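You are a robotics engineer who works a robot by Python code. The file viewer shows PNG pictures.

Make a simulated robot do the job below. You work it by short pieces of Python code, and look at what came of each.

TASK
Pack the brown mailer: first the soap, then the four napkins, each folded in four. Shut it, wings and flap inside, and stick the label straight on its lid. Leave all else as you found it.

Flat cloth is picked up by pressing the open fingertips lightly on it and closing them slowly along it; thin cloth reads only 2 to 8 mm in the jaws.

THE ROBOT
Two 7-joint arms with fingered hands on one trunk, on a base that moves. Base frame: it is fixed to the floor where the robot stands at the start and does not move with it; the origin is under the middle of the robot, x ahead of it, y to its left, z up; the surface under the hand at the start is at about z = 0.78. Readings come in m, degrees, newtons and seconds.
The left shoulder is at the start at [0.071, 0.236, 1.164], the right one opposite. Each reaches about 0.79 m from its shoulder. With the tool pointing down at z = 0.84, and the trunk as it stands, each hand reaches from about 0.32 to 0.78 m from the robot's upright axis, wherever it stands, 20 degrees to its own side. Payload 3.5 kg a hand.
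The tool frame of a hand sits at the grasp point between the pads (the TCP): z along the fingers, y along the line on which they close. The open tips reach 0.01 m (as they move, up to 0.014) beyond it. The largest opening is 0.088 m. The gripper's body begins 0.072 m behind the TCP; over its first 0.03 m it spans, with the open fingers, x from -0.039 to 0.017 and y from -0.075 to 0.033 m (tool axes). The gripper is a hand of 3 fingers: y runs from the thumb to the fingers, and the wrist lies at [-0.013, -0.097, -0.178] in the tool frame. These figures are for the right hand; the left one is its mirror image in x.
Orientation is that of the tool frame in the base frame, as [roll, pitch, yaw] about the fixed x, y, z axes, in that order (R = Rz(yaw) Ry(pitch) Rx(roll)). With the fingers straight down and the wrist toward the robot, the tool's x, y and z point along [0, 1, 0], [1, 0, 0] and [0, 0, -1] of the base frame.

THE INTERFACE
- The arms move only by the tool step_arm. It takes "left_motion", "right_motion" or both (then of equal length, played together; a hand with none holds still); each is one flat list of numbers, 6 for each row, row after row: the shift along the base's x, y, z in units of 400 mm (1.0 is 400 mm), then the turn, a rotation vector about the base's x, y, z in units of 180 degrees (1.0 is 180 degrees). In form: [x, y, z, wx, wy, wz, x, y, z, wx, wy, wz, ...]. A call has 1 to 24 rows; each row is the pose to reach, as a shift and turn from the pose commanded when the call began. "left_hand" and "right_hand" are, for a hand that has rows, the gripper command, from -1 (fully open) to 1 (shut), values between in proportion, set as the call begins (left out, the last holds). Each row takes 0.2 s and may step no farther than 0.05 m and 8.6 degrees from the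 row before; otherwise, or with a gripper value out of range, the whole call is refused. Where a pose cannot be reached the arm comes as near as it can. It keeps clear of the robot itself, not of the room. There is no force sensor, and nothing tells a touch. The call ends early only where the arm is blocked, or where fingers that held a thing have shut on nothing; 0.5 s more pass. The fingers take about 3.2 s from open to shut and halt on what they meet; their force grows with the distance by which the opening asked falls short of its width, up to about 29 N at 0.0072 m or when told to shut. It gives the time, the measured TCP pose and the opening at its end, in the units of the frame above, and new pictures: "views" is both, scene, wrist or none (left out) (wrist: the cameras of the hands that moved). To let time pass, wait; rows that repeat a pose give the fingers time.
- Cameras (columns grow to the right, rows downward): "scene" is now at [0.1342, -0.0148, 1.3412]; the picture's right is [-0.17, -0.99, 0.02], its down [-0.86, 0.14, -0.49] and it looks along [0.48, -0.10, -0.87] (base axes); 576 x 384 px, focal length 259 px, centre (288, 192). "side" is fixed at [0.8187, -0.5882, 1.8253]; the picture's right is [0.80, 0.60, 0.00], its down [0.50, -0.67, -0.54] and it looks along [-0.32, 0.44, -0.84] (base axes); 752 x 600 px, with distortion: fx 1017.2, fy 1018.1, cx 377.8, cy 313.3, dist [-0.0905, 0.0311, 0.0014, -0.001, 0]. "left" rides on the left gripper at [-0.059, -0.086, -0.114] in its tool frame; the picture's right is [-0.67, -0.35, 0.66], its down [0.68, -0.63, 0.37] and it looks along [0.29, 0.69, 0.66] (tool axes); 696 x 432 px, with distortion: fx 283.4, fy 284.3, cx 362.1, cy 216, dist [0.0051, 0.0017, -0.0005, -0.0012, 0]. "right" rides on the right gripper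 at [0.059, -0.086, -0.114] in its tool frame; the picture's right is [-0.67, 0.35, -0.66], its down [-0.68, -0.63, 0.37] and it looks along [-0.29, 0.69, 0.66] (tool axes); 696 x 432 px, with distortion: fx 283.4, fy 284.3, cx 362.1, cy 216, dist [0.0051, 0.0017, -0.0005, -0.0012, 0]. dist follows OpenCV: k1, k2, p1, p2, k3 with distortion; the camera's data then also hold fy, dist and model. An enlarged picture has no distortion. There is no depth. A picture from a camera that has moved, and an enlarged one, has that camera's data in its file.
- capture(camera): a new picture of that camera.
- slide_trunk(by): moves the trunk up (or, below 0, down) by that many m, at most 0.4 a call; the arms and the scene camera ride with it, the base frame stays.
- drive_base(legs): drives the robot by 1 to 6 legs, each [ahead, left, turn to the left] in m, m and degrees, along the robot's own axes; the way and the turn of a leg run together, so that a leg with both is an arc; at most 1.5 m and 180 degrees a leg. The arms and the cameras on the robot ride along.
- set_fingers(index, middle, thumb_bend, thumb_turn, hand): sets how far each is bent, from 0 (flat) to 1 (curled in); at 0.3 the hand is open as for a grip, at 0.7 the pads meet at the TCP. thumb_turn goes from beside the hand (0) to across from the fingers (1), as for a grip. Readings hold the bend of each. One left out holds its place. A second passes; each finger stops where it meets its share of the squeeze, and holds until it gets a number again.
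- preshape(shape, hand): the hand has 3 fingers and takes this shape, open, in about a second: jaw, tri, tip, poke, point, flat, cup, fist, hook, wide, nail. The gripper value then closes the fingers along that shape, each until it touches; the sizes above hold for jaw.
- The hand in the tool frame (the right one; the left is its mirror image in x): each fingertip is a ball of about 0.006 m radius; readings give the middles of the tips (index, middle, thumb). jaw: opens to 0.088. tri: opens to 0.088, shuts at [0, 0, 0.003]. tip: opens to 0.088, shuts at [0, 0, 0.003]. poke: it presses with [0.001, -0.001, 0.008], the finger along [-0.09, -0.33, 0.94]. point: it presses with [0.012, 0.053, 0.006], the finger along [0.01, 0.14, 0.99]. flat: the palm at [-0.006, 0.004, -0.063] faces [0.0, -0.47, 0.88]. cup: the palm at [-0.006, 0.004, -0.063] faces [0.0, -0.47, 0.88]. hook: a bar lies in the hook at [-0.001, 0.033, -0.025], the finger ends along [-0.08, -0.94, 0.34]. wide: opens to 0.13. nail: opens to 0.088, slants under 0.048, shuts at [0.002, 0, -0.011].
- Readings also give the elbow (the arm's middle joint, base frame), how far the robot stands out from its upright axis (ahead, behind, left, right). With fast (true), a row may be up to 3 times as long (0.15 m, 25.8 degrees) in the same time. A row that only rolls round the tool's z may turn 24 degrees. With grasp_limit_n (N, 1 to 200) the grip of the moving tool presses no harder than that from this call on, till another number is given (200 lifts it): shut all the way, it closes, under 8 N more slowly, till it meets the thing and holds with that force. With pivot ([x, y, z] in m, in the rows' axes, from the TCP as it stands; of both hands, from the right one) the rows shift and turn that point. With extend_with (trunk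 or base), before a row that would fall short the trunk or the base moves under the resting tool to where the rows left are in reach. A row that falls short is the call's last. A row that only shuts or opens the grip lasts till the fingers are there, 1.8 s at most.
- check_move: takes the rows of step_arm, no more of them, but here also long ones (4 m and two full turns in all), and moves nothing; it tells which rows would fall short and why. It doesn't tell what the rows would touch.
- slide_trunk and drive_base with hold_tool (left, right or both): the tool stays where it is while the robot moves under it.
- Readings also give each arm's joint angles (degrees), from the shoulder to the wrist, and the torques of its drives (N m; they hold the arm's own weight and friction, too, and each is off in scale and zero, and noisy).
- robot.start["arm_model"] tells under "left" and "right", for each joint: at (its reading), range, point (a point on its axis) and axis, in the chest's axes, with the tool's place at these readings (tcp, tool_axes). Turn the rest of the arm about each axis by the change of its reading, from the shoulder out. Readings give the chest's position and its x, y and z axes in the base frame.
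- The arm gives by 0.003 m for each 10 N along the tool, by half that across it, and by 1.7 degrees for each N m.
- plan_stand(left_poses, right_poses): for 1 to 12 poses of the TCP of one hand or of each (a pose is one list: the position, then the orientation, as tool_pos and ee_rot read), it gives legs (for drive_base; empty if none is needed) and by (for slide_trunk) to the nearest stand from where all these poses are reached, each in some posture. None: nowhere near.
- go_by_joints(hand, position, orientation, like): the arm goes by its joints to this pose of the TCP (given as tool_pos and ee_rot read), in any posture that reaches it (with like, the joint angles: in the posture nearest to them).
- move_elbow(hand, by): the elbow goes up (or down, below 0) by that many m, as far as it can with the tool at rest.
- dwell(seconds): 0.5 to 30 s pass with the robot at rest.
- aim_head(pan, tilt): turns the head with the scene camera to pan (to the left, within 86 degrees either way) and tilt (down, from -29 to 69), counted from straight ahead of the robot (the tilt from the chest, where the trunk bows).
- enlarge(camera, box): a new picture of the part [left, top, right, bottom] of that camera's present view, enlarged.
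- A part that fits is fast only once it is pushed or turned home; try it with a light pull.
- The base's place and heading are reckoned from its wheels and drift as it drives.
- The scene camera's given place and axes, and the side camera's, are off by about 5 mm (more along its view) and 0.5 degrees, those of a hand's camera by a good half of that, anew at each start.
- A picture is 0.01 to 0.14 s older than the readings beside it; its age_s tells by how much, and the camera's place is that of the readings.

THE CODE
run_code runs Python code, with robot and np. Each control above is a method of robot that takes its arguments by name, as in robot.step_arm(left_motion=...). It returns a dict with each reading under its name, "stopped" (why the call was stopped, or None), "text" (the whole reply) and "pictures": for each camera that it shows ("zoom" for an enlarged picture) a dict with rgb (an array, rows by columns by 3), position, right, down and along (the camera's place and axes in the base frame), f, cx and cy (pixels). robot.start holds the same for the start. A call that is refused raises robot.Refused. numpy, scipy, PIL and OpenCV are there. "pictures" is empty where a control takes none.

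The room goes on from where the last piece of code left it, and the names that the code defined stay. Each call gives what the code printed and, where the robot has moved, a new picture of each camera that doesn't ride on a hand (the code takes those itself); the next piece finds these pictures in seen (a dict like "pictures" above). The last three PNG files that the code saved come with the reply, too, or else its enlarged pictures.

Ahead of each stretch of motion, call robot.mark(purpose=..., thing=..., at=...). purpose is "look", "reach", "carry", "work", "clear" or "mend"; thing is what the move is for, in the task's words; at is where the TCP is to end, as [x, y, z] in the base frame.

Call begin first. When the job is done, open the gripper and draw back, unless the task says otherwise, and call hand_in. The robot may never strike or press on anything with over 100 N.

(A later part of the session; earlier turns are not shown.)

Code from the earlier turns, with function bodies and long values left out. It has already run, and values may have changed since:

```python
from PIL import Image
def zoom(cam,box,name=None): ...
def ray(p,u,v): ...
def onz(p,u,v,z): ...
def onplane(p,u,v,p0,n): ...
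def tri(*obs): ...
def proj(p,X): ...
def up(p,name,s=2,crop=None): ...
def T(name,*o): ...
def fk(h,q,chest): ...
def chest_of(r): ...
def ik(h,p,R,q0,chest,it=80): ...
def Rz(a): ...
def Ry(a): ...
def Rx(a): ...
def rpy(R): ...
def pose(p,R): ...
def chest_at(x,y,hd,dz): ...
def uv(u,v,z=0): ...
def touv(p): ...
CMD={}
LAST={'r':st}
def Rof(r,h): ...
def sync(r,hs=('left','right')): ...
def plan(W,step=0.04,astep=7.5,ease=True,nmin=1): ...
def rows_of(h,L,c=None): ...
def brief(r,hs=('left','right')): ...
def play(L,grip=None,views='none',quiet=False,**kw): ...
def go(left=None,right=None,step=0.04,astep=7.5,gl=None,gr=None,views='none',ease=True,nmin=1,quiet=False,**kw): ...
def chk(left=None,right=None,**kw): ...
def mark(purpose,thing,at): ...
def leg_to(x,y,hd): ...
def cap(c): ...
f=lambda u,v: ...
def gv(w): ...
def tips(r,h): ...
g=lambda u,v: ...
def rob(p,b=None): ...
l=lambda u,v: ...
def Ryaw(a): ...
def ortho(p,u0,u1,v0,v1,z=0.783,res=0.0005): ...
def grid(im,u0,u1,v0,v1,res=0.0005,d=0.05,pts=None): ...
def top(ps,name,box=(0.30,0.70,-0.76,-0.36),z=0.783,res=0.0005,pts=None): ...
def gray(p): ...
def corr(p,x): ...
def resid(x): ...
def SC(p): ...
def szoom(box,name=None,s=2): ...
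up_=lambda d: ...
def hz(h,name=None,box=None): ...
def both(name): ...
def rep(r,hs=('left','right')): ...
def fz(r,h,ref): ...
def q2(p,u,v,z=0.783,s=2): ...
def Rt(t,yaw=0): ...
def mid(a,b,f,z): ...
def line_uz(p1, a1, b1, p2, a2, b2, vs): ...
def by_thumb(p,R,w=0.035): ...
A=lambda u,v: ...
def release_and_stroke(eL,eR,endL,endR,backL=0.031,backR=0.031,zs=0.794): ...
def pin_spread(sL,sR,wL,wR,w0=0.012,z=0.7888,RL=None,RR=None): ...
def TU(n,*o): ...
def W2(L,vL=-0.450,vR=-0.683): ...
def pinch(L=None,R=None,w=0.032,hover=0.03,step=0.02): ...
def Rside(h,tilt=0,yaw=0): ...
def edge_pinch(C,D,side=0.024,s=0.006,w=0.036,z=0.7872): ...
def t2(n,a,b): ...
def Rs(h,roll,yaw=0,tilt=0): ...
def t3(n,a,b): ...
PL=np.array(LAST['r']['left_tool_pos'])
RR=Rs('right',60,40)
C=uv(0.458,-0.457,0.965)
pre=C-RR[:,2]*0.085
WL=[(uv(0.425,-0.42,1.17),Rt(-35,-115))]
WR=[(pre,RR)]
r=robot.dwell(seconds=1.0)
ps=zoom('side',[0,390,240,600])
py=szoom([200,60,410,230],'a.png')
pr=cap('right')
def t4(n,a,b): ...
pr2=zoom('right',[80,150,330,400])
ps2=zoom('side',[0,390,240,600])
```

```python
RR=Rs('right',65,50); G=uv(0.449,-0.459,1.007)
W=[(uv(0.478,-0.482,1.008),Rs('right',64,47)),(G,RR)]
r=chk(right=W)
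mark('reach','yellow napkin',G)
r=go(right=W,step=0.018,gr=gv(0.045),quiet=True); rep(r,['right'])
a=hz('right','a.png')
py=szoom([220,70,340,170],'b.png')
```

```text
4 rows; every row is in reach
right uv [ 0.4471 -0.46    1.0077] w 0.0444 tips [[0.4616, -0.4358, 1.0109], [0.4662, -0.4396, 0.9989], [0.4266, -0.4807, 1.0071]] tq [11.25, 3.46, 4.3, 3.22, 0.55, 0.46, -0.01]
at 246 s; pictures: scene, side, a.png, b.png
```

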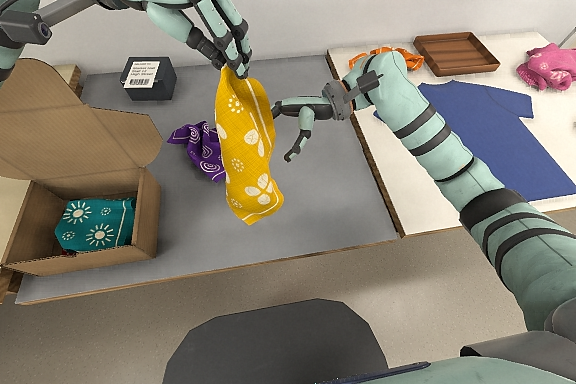

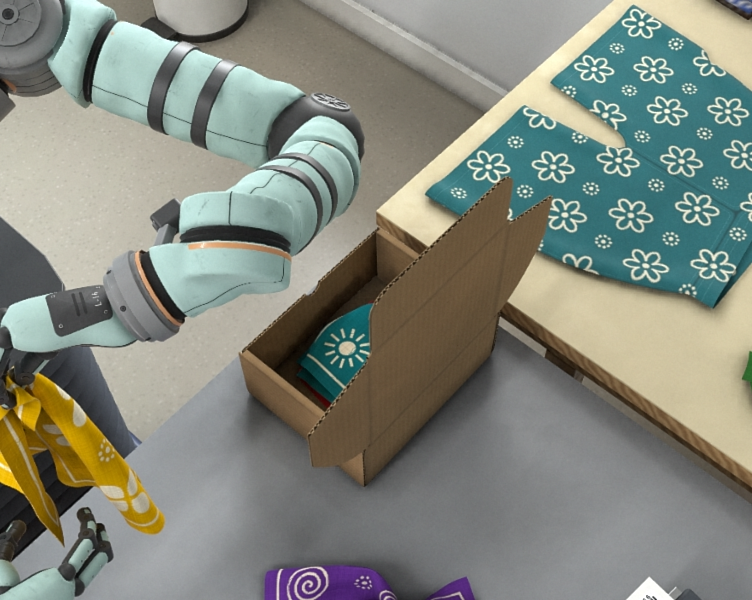

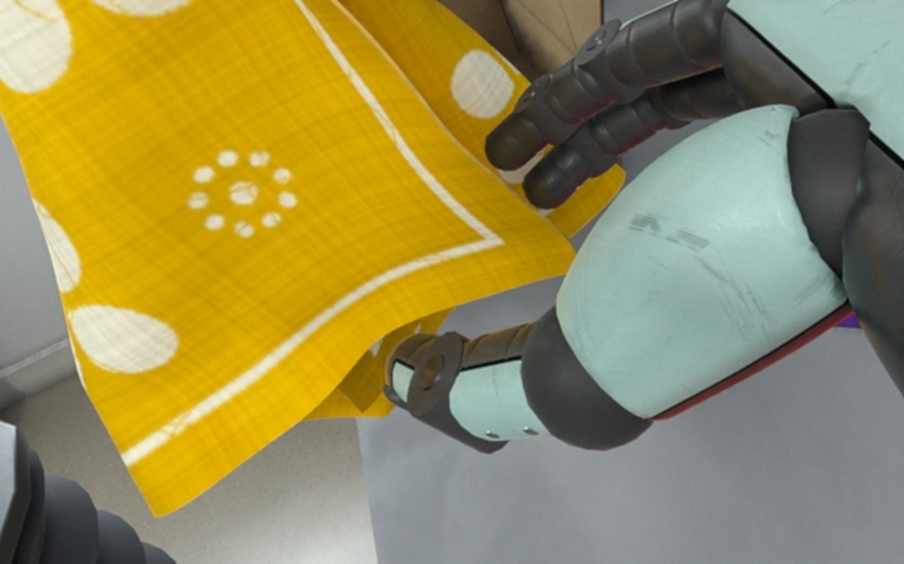

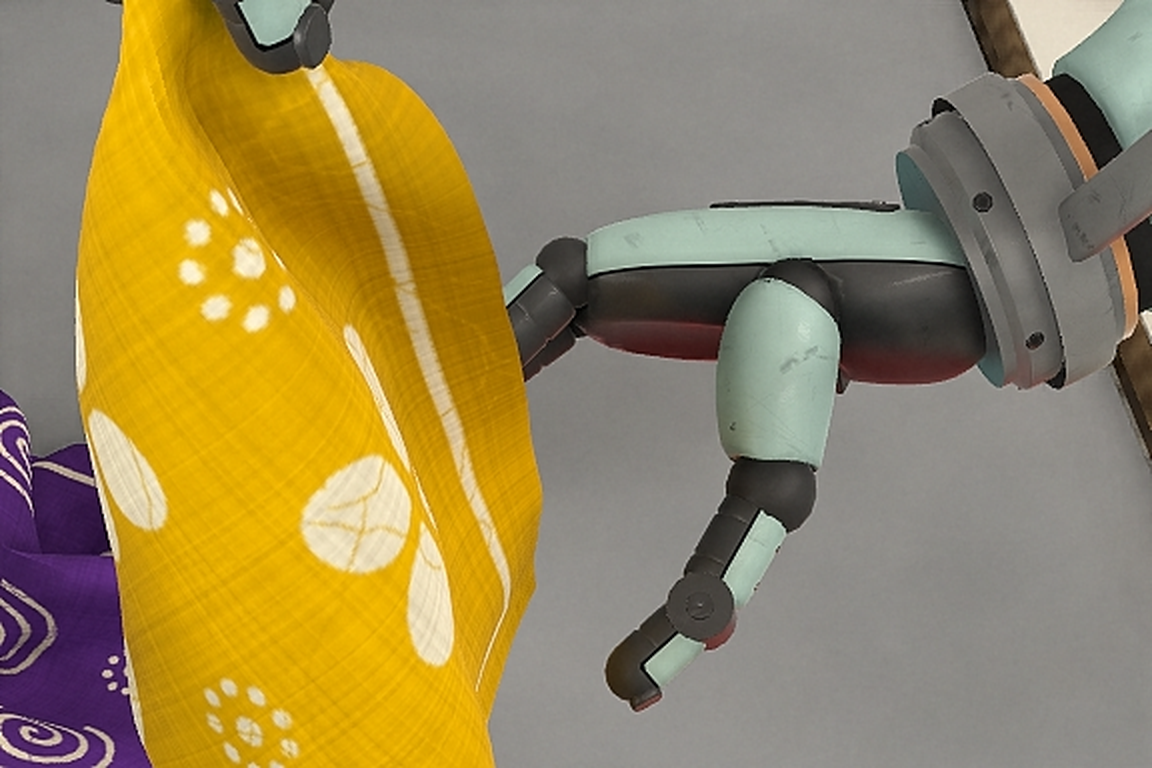

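```python
TU('line 2hand',(pr,389/1.6,427/1.6),(a,503/1.3,243/1.3))
x=TU('line hand+scene',(a,503/1.3,243/1.3),(py,478/2,690/2))
TU('dots',(pr,223/1.6,407/1.6),(a,243/1.3,194/1.3))
TU('C',(pr,438/1.6,437/1.6),(a,582/1.3,270/1.3))
r=LAST['r']; tp=tips(r,'right'); print(proj(a,tp)*1.3, proj(py,tp)*2)
X=uv(*x); print('in tool',Rof(r,'right').T@(X-np.array(r['right_tool_pos'])))
```

```text
line 2hand [ 0.451  -0.466   1.0098] [0.0005, 0.0005]
line hand+scene [ 0.4472 -0.446   0.9871] [0.0057, 0.0057]
dots [ 0.411  -0.4565  1.0421] [0.0003, 0.0003]
C [ 0.464  -0.4693  0.996 ] [0.0001, 0.0001]
[[503.13   147.8081]
 [540.2593 182.9468]
 [414.923  360.322 ]] [[402.4303 552.5583]
 [421.1524 570.6939]
 [635.5367 668.2577]]
in tool [-0.0149  0.0107  0.0168]
at 246 s; pictures: none, as the robot has not moved
```

```python
G=uv(0.446,-0.461,1.011)
for _ in range(2):
    r=go(right=[(G,RR)],gr=1,quiet=True,grasp_limit_n=12)
    if r['right_width']<0.006: break
rep(r,['right']); print(r['right_bend'],r['right_fingertips'])
a=hz('right','a.png')
ps=zoom('side',[0,450,160,600]); up(ps,'b.png',1.2)
```

```text
right uv [ 0.4442 -0.4628  1.0113] w 0.0151 tips [[0.4478, -0.4519, 1.0152], [0.4517, -0.4551, 1.0018], [0.4324, -0.4741, 1.0104]] tq [11.47, 3.83, 4.27, 3.46, 0.48, 0.48, 0.03]
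[0.66, 0.66, 0.6, 1.0] [[0.0053, 0.0107, 0.0024], [-0.009, 0.0107, 0.0034], [0.0, -0.0163, 0.0019]]
at 248 s; pictures: scene, side, a.png, b.png
```

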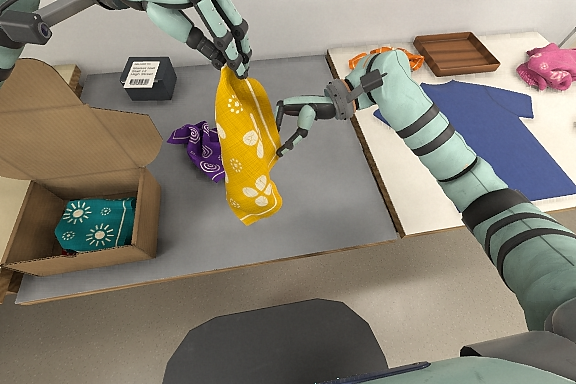

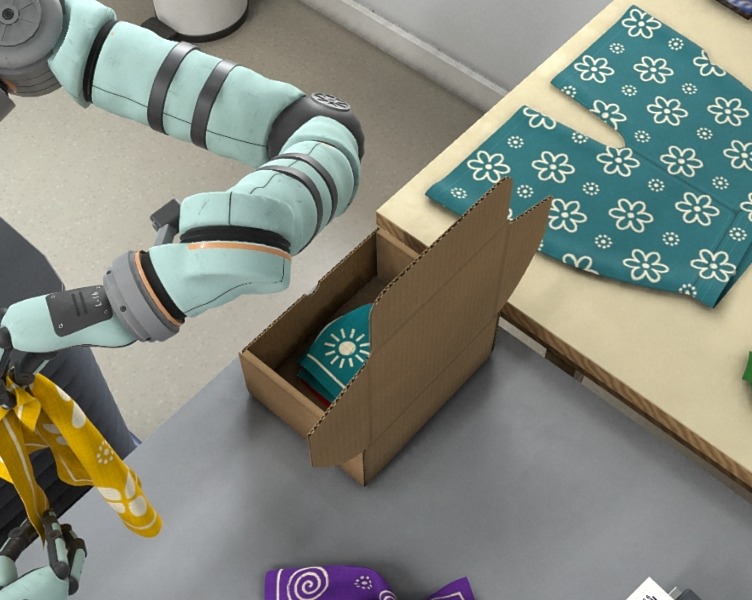

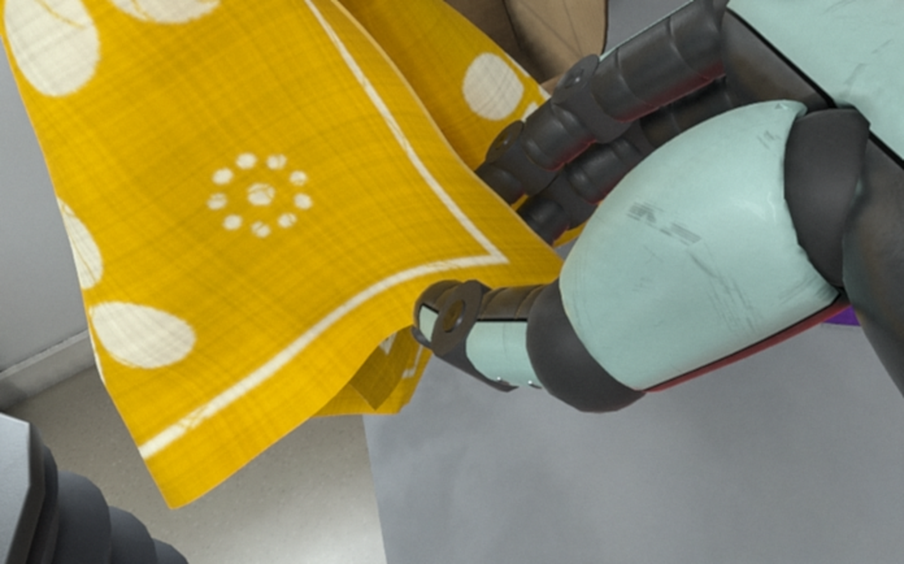

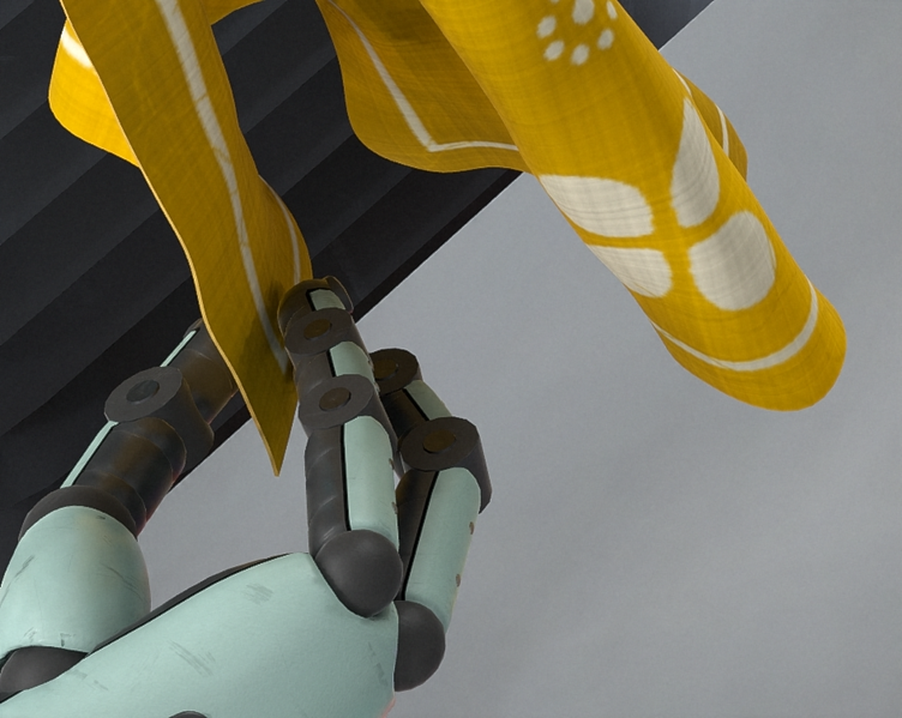

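```python
G=uv(0.446,-0.461,1.014)
r=go(right=[(G,RR)],gr=1,nmin=5,quiet=True,grasp_limit_n=15)
rep(r,['right']); print(r['right_bend'],r['right_fingertips'])
a=hz('right','a.png')
ps=zoom('side',[0,450,160,600]); up(ps,'b.png',1.2)
```

```text
right uv [ 0.4443 -0.4628  1.0146] w 0.0 tips [[0.4403, -0.4597, 1.018], [0.4431, -0.4616, 1.0073], [0.4374, -0.4669, 1.0129]] tq [11.64, 4.44, 4.23, 3.05, 0.42, 0.3, -0.03]
[0.71, 0.71, 0.7, 1.0] [[0.0052, -0.0002, 0.0032], [-0.0059, 0.0001, 0.0047], [-0.0004, -0.0076, 0.0031]]
at 251 s; pictures: scene, side, a.png, b.png
```

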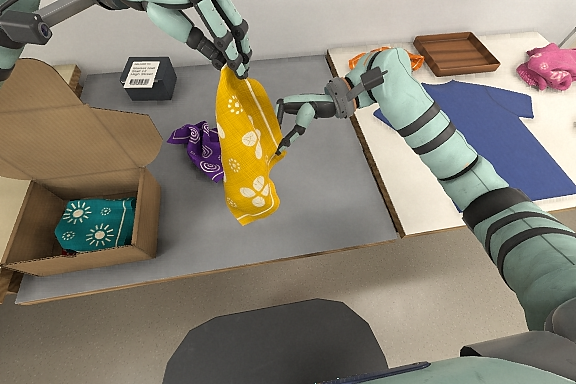

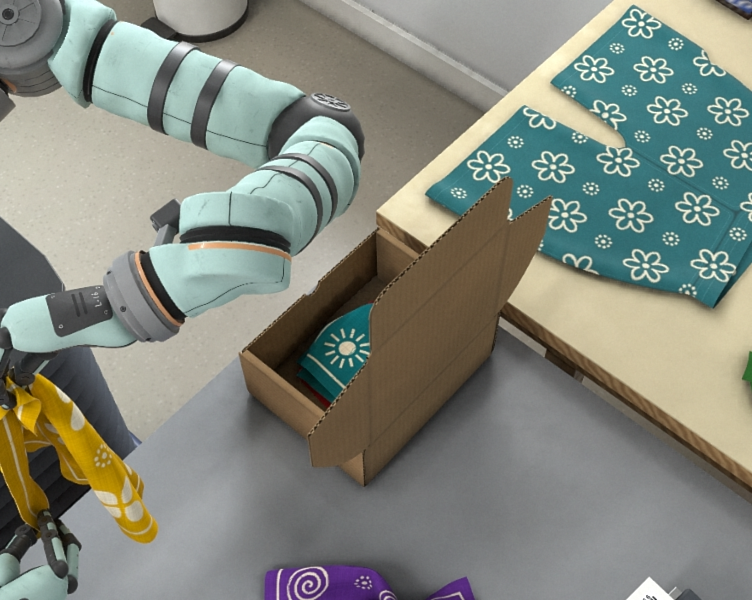

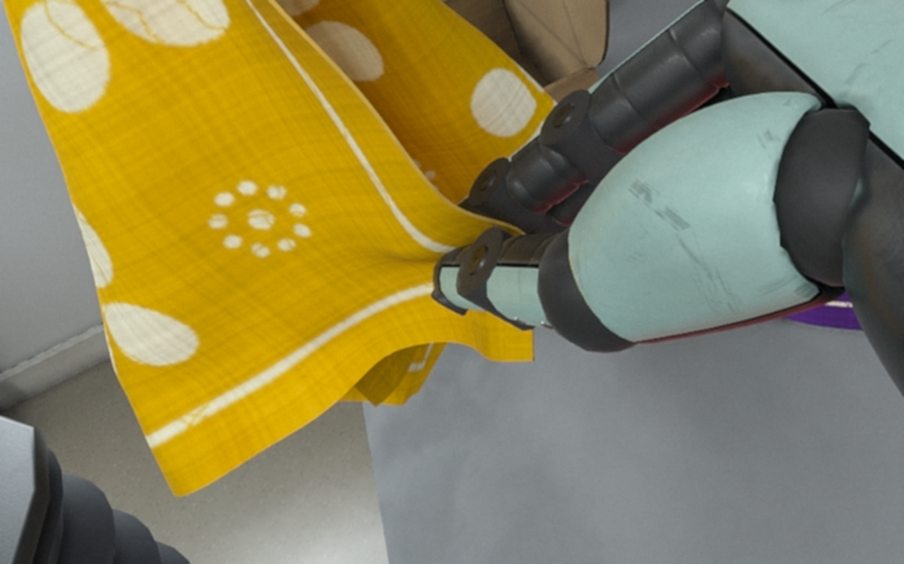

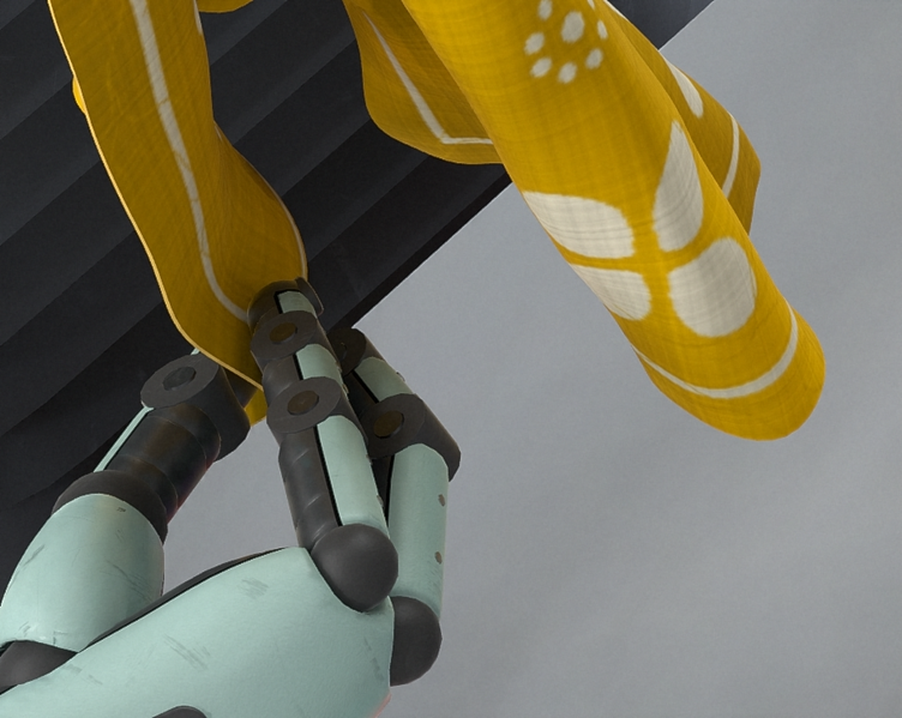

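```python
WL=[(uv(0.43,-0.41,1.14),Rt(-35,-105)),(uv(0.44,-0.41,1.11),Rt(-30,-90))]
WR=[(uv(0.44,-0.53,1.037),Rs('right',40,28,-5)),(uv(0.44,-0.57,1.12),Rs('right',15,5,-15))]
r=chk(left=WL+[(uv(0.44,-0.44,1.05),Rt(-30,-80))],right=WR+[(uv(0.44,-0.55,1.17),Rs('right',0,0,-30))])
mark('work','yellow napkin',WR[-1][0])
r=go(left=WL,right=WR,step=0.025,astep=6,quiet=True); rep(r)
py=szoom([170,40,410,240],'a.png')
pl=cap('left');pr=cap('right')
Image.fromarray(np.hstack([pl['rgb'],pr['rgb']])).save('c.png')
```

```text
15 rows; ['right hand would fall short: row 10, 11, 12, 13, 14, 15 (row 10: joint 4 at its end (1 is at the shoulder); short by 0.013 m and 5.0 degrees; another posture of the arm reaches the last pose; with extend_with the robot looks for a place from which the rows are in reach)']
STOP None time_s: 253.5
left_tool_pos: [0.3988, -0.4475, 1.1168]
left_ee_rot: [148.8, -0.1, -8.1]
left_width: 0.0
left_shape: jaw
left_bend: [0.66, 0.71, 0.32, 1.0]
left_fingertips: [[-0.0046, 0.0054, 0.0055], [0.0084, 0.0028, 0.0047], [-0.0007, -0.0042, 0.0038]]
left_joint angles: [64.2, 49.5, -31.5, 116.5, 127.6, -65.0, -6.2]
left_joint torques: [11.83, 4.09, 6.26, 0.74, 0.24, 0.63, 0.02]
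left_elbow: [0.343, -0.04, 1.084]
right_tool_pos: [0.3884, -0.597, 1.0847]
right_ee_rot: [169.3, -23.3, 98.0]
right_width: 0.0
right_shape: jaw
right_bend: [0.71, 0.72, 0.7, 1.0]
right_fingertips: [[0.0045, 0.001, 0.0034], [-0.0099, -0.003, 0.0033], [-0.0002, -0.0063, 0.0027]]
right_joint angles: [43.2, 42.2, 0.0, 144.3, 105.1, -128.5, 106.7]
right_joint torques: [8.69, 3.77, 2.89, 0.48, -0.33, 0.13, -0.02]
right_elbow: [0.218, -0.852, 0.995]
right hand out of reach, approached as far as the arm can: row 12 (row 12: joint 4 at its end (1 is at the shoulder); short by 0.014 m and 5.0 degrees)
left joints allow a turn about the tool's z of: [60.0, -170.0]
right joints allow a turn about the tool's z of: [0.0, -120.0]
trunk travel left (down, up): [-0.233, 0.222]
robot x, y, heading: [-0.0019, -0.4153, -5.0]
stands out: [0.47, 0.26, 0.48, 0.48]
chest position: [0.0153, -0.4193, 1.1555]
chest axes: [[0.9874, -0.084, -0.1342], [0.0847, 0.9964, -0.0001], [0.1337, -0.0113, 0.991]]
head pan, tilt: [-9.8, 53.0]
left uv [ 0.4363 -0.411   1.1168] w 0.0 tips [[0.4313, -0.4182, 1.1149], [0.4444, -0.4163, 1.1142], [0.4357, -0.4094, 1.1114]] tq [11.83, 4.09, 6.26, 0.74, 0.24, 0.63, 0.02]
right uv [ 0.439  -0.5609  1.0847] w 0.0 tips [[0.4393, -0.5553, 1.0836], [0.4384, -0.5688, 1.0773], [0.4331, -0.5609, 1.0811]] tq [8.69, 3.77, 2.89, 0.48, -0.33, 0.13, -0.02]
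at 254 s; pictures: scene, side, a.png, c.png
```

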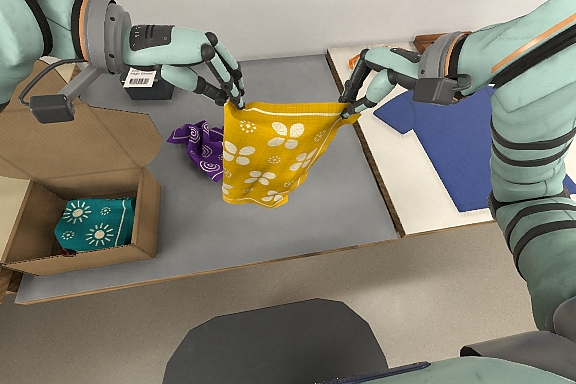

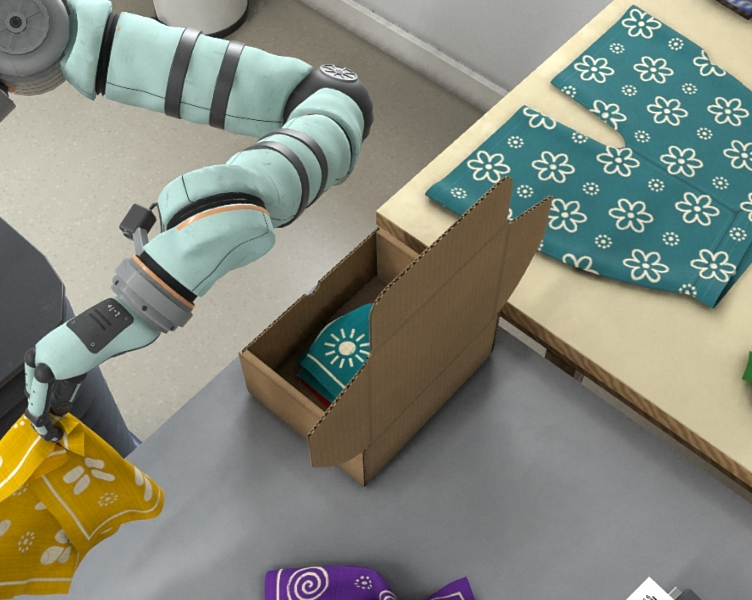

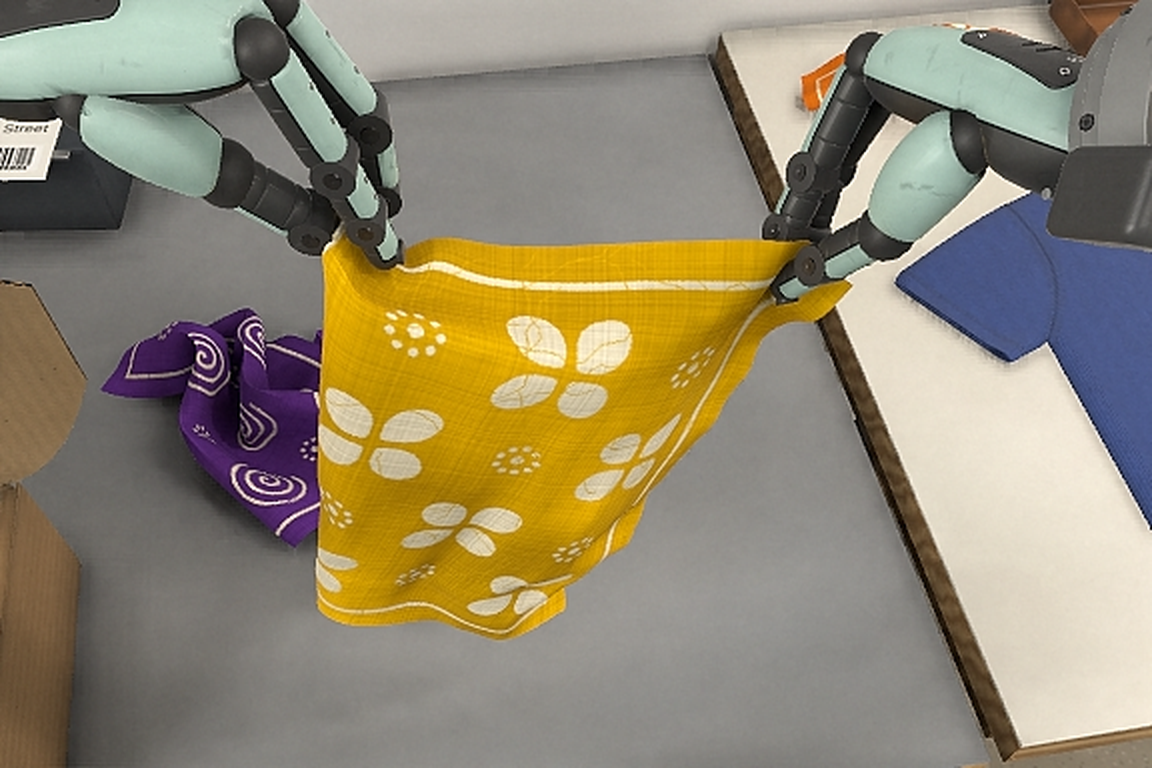

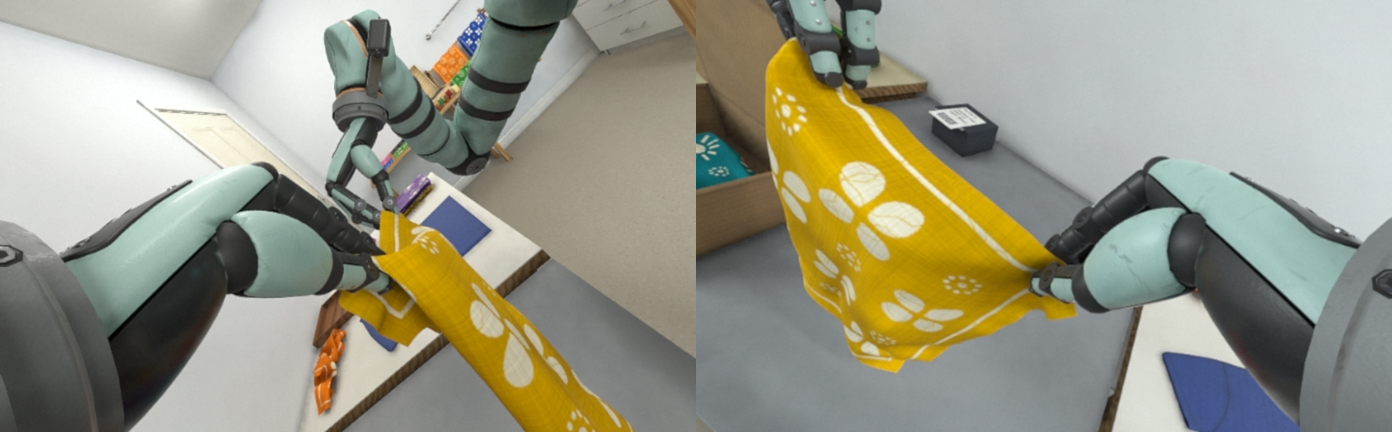

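```python
b=uv(-0.025,-0.48,0)
mark('work','yellow napkin',CMD['right'][0])
r=robot.drive_base(legs=[leg_to(b[0],b[1],-5.0)],hold_tool='both'); sync(r); print(r['robot x, y, heading'],r['stopped']); rep(r); brief(r)
WL=[(uv(0.47,-0.44,1.09),Rs('left',20,-50,-15)),(uv(0.47,-0.475,1.045),Rs('left',40,-10,0))]
WR=[(uv(0.47,-0.59,1.125),Rs('right',10,0,-10)),(uv(0.47,-0.58,1.16),Rs('right',0,0,-15))]
r=chk(left=WL,right=WR)
```

```text
[-0.0625, -0.4776, -5.0] None
left uv [ 0.4366 -0.4091  1.1163] w 0.0 tips [[0.4316, -0.4163, 1.1144], [0.4447, -0.4144, 1.1137], [0.436, -0.4074, 1.1109]] tq [11.85, 5.02, 6.15, 1.43, 0.36, 0.59, 0.04]
right uv [ 0.4388 -0.5597  1.0839] w 0.0 tips [[0.4392, -0.5541, 1.0828], [0.4389, -0.5674, 1.0771], [0.433, -0.5597, 1.0803]] tq [11.31, 3.21, 3.24, 1.92, -0.06, 0.12, 0.08]
left [0.3993, -0.4456, 1.1163] [149.1, 0.0, -8.2] w 0.0 q [62.0, 52.5, -26.6, 102.2, 142.8, -77.7, -18.3] elb [0.267, -0.083, 1.087]
right [0.3884, -0.5958, 1.0839] [169.5, -23.2, 98.0] w 0.0 q [52.4, 29.4, -12.0, 131.1, 90.1, -129.1, 102.9] elb [0.204, -0.842, 0.992]
13 rows; ['every row is in reach']
at 257 s; pictures: scene, side
```

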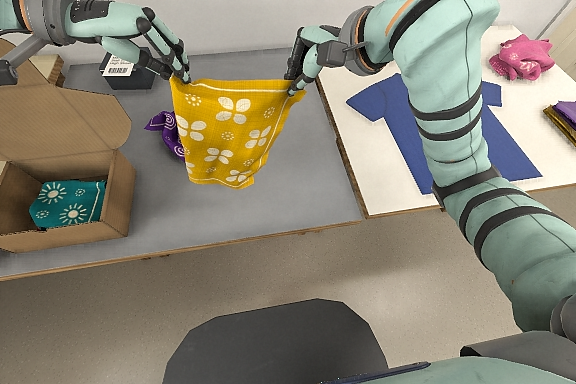

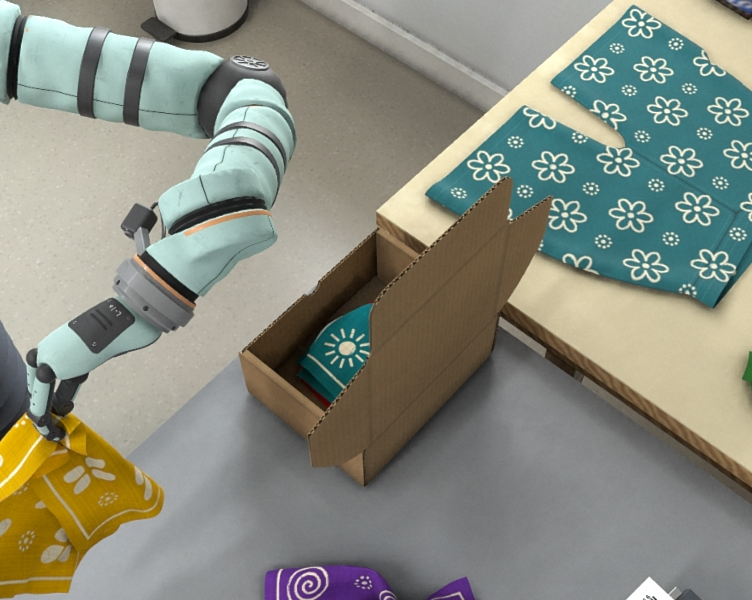

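```python
WL=[(uv(0.46,-0.43,1.085),Rs('left',20,-50,-15)),(uv(0.47,-0.475,1.035),Rs('left',45,-5,0))]
WR=[(uv(0.46,-0.575,1.13),Rs('right',10,0,-10)),(uv(0.47,-0.555,1.165),Rs('right',0,0,-15))]
W3=[(uv(0.47,-0.475,1.03),Rs('left',47,-3)),(uv(0.47,-0.41,0.99),Rs('left',58,0))]
r=chk(left=WL+W3,right=WR+[WR[-1]]*2)
if 'fall short' not in r['text']:
    mark('work','yellow napkin',WR[-1][0])
    r=go(left=WL,right=WR,step=0.025,astep=7,quiet=True); rep(r)
    py0=szoom([170,20,410,220],'b.png')
    mark('reach','yellow napkin',W3[-1][0])
    r=go(left=W3[:1],gl=gv(0.05),nmin=4,quiet=True)
    r=go(left=W3[1:],step=0.025,quiet=True); rep(r)
    r=robot.dwell(seconds=1.0); LAST['r']=r
    py=szoom([170,20,410,220],'a.png')
    pl=cap('left');pr=cap('right')
    Image.fromarray(np.hstack([pl['rgb'],pr['rgb']])).save('c.png')
```

```text
16 rows; ['every row is in reach']
left uv [ 0.4693 -0.4762  1.036 ] w 0.0 tips [[0.4756, -0.4847, 1.037], [0.4709, -0.473, 1.0255], [0.4655, -0.4801, 1.0356]] tq [10.79, 4.37, 5.3, 0.81, -0.07, -0.18, -0.13]
right uv [ 0.4696 -0.5557  1.1645] w 0.0 tips [[0.4715, -0.5512, 1.1615], [0.4675, -0.5653, 1.1603], [0.4642, -0.5559, 1.1602]] tq [12.97, 3.75, 6.22, -0.62, -0.82, -0.42, 0.01]
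left uv [ 0.4694 -0.4111  0.9905] w 0.0493 tips [[0.5004, -0.4168, 0.9936], [0.5003, -0.4085, 0.9818], [0.4378, -0.4124, 0.9894]] tq [10.17, 4.71, 6.14, 2.51, -0.09, 0.32, 0.02]
right uv [ 0.4701 -0.5552  1.1649] w 0.0 tips [[0.472, -0.5507, 1.1619], [0.468, -0.5648, 1.1607], [0.4647, -0.5554, 1.1606]] tq [13.16, 3.03, 5.1, -0.29, -0.35, -0.19, 0.07]
at 266 s; pictures: scene, side, b.png, a.png, c.png
```

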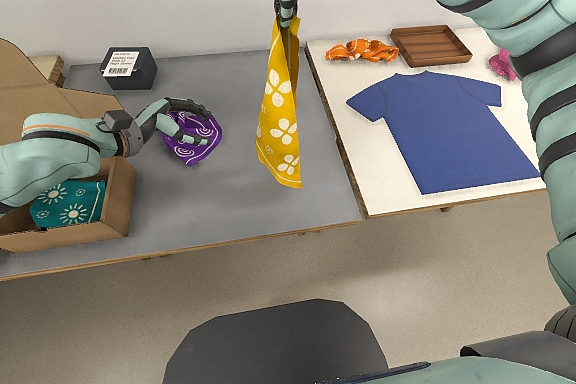

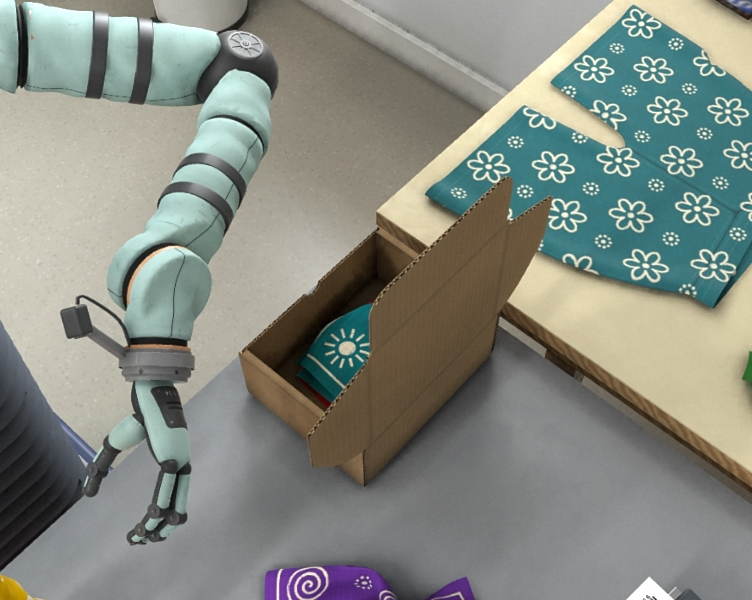

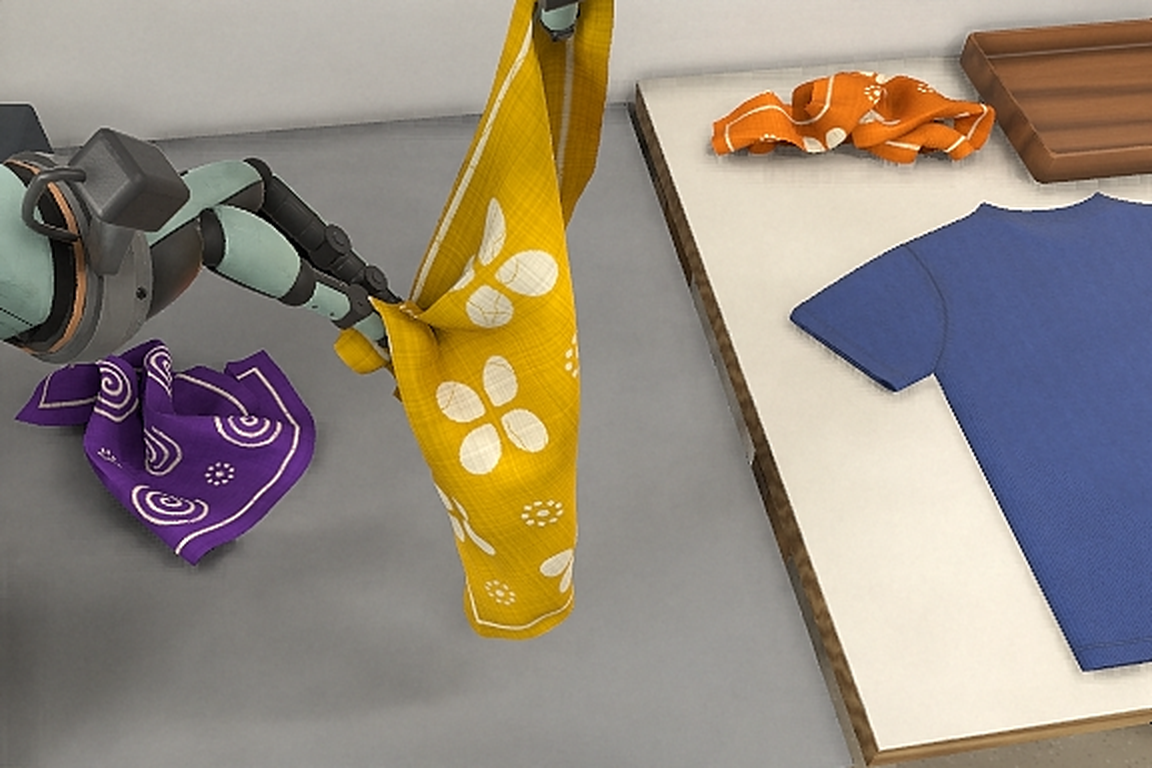

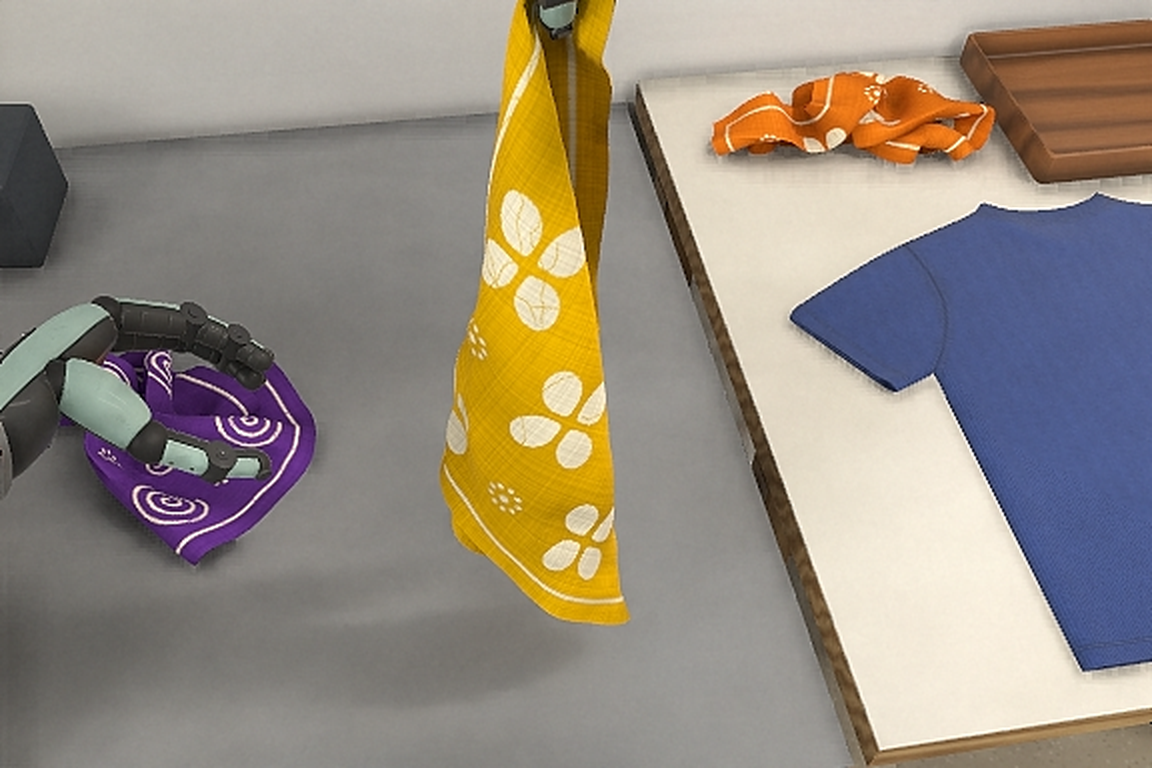

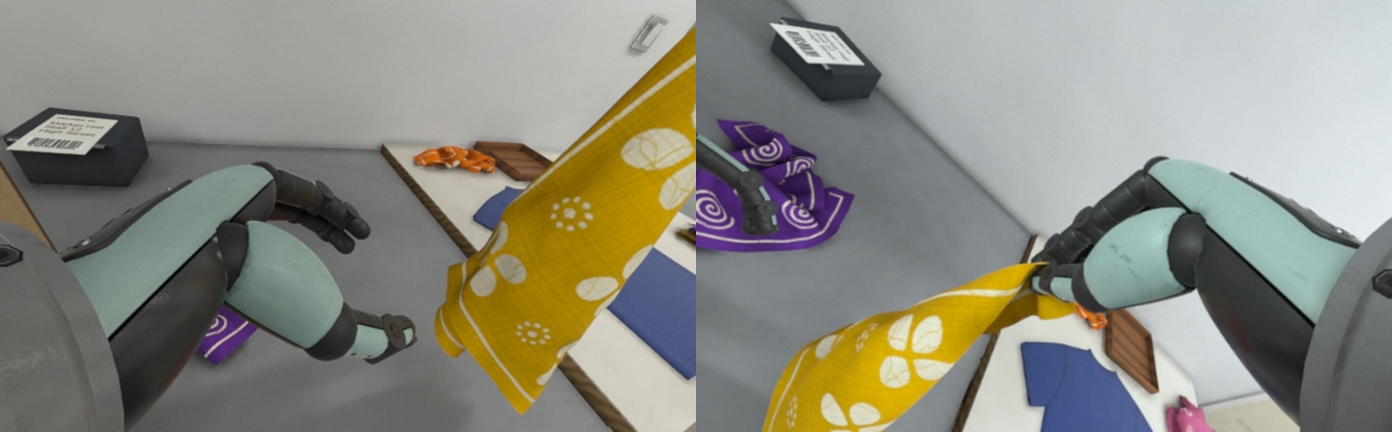

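```python
a=zoom('left',[380,160,640,420]); up(a,'a.png',1.5)
b=zoom('right',[20,220,340,432]); up(b,'b.png',1.5)
for yaw in (30,60,90):
    print(yaw,end=' '); chk(right=[(uv(0.47,-0.555,1.165),Rs('right',0,yaw,-15))])
```

```text
30 6 rows; every row is in reach
60 10 rows; every row is in reach
90 14 rows; every row is in reach
at 268 s; pictures: scene, side, a.png, b.png
```

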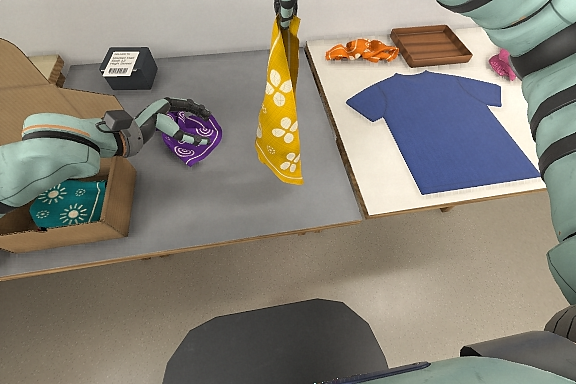

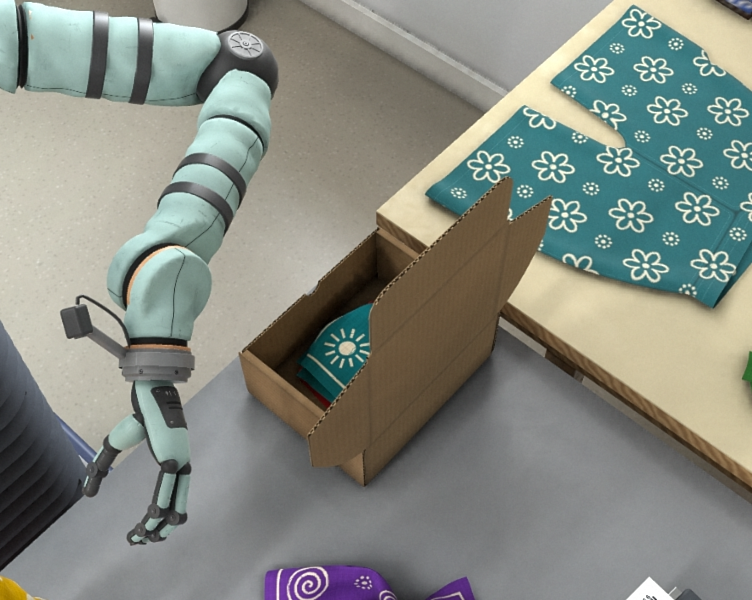

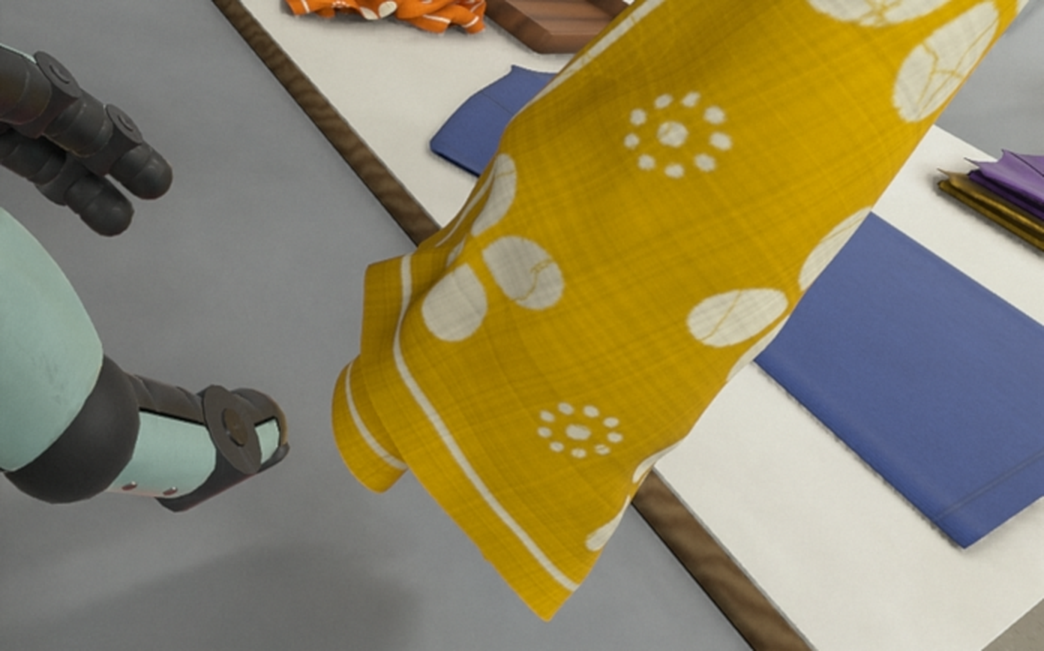

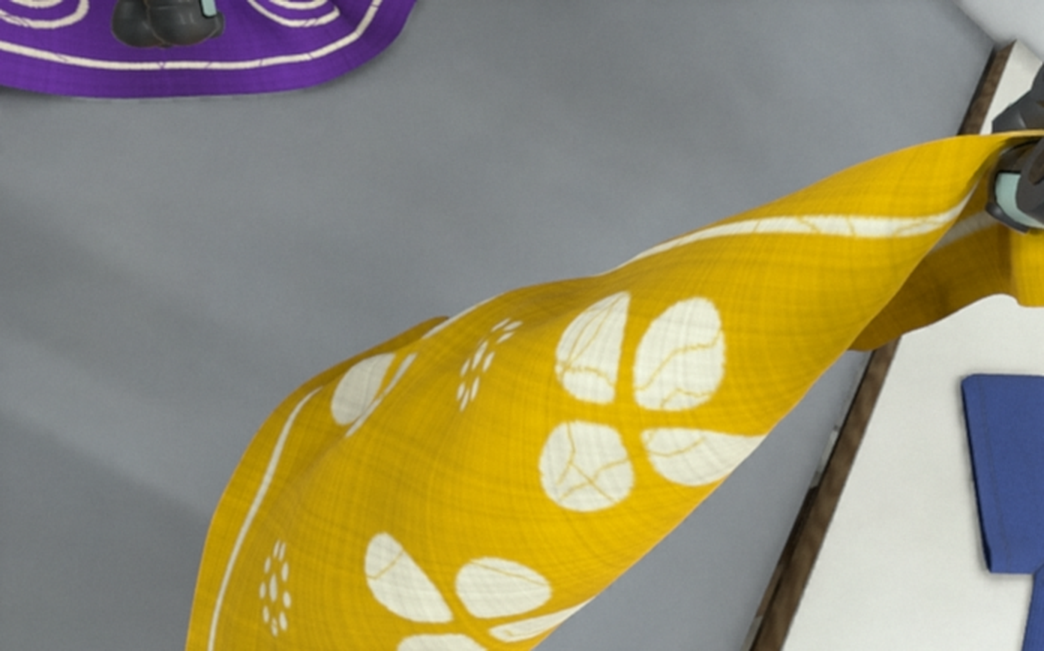

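```python
WR=[(uv(0.45,-0.59,1.17),Rs('right',0,105,-10))]
WL=[(uv(0.51,-0.485,0.965),Rs('left',60,-35))]
r=chk(left=WL,right=WR)
if 'fall short' not in r['text']:
    mark('reach','yellow napkin',WL[-1][0])
    r=go(left=WL,right=WR,astep=7,quiet=True); rep(r)
    r=robot.dwell(seconds=1.0); LAST['r']=r
    py=szoom([190,20,430,220],'a.png')
    pl=cap('left'); up(pl,'b.png',1.6)
```

```text
16 rows; ['every row is in reach']
left uv [ 0.5091 -0.4867  0.9658] w 0.0493 tips [[0.5311, -0.5091, 0.9692], [0.5357, -0.5026, 0.9572], [0.4824, -0.4697, 0.9646]] tq [13.35, 3.9, 5.99, 2.82, 0.33, 0.42, -0.06]
right uv [ 0.4494 -0.5905  1.1707] w 0.0 tips [[0.4448, -0.5926, 1.1689], [0.4595, -0.5881, 1.1664], [0.4527, -0.5944, 1.1668]] tq [15.1, 3.93, 3.84, 2.09, 0.36, 0.47, 0.06]
at 274 s; pictures: scene, side, a.png, b.png
```

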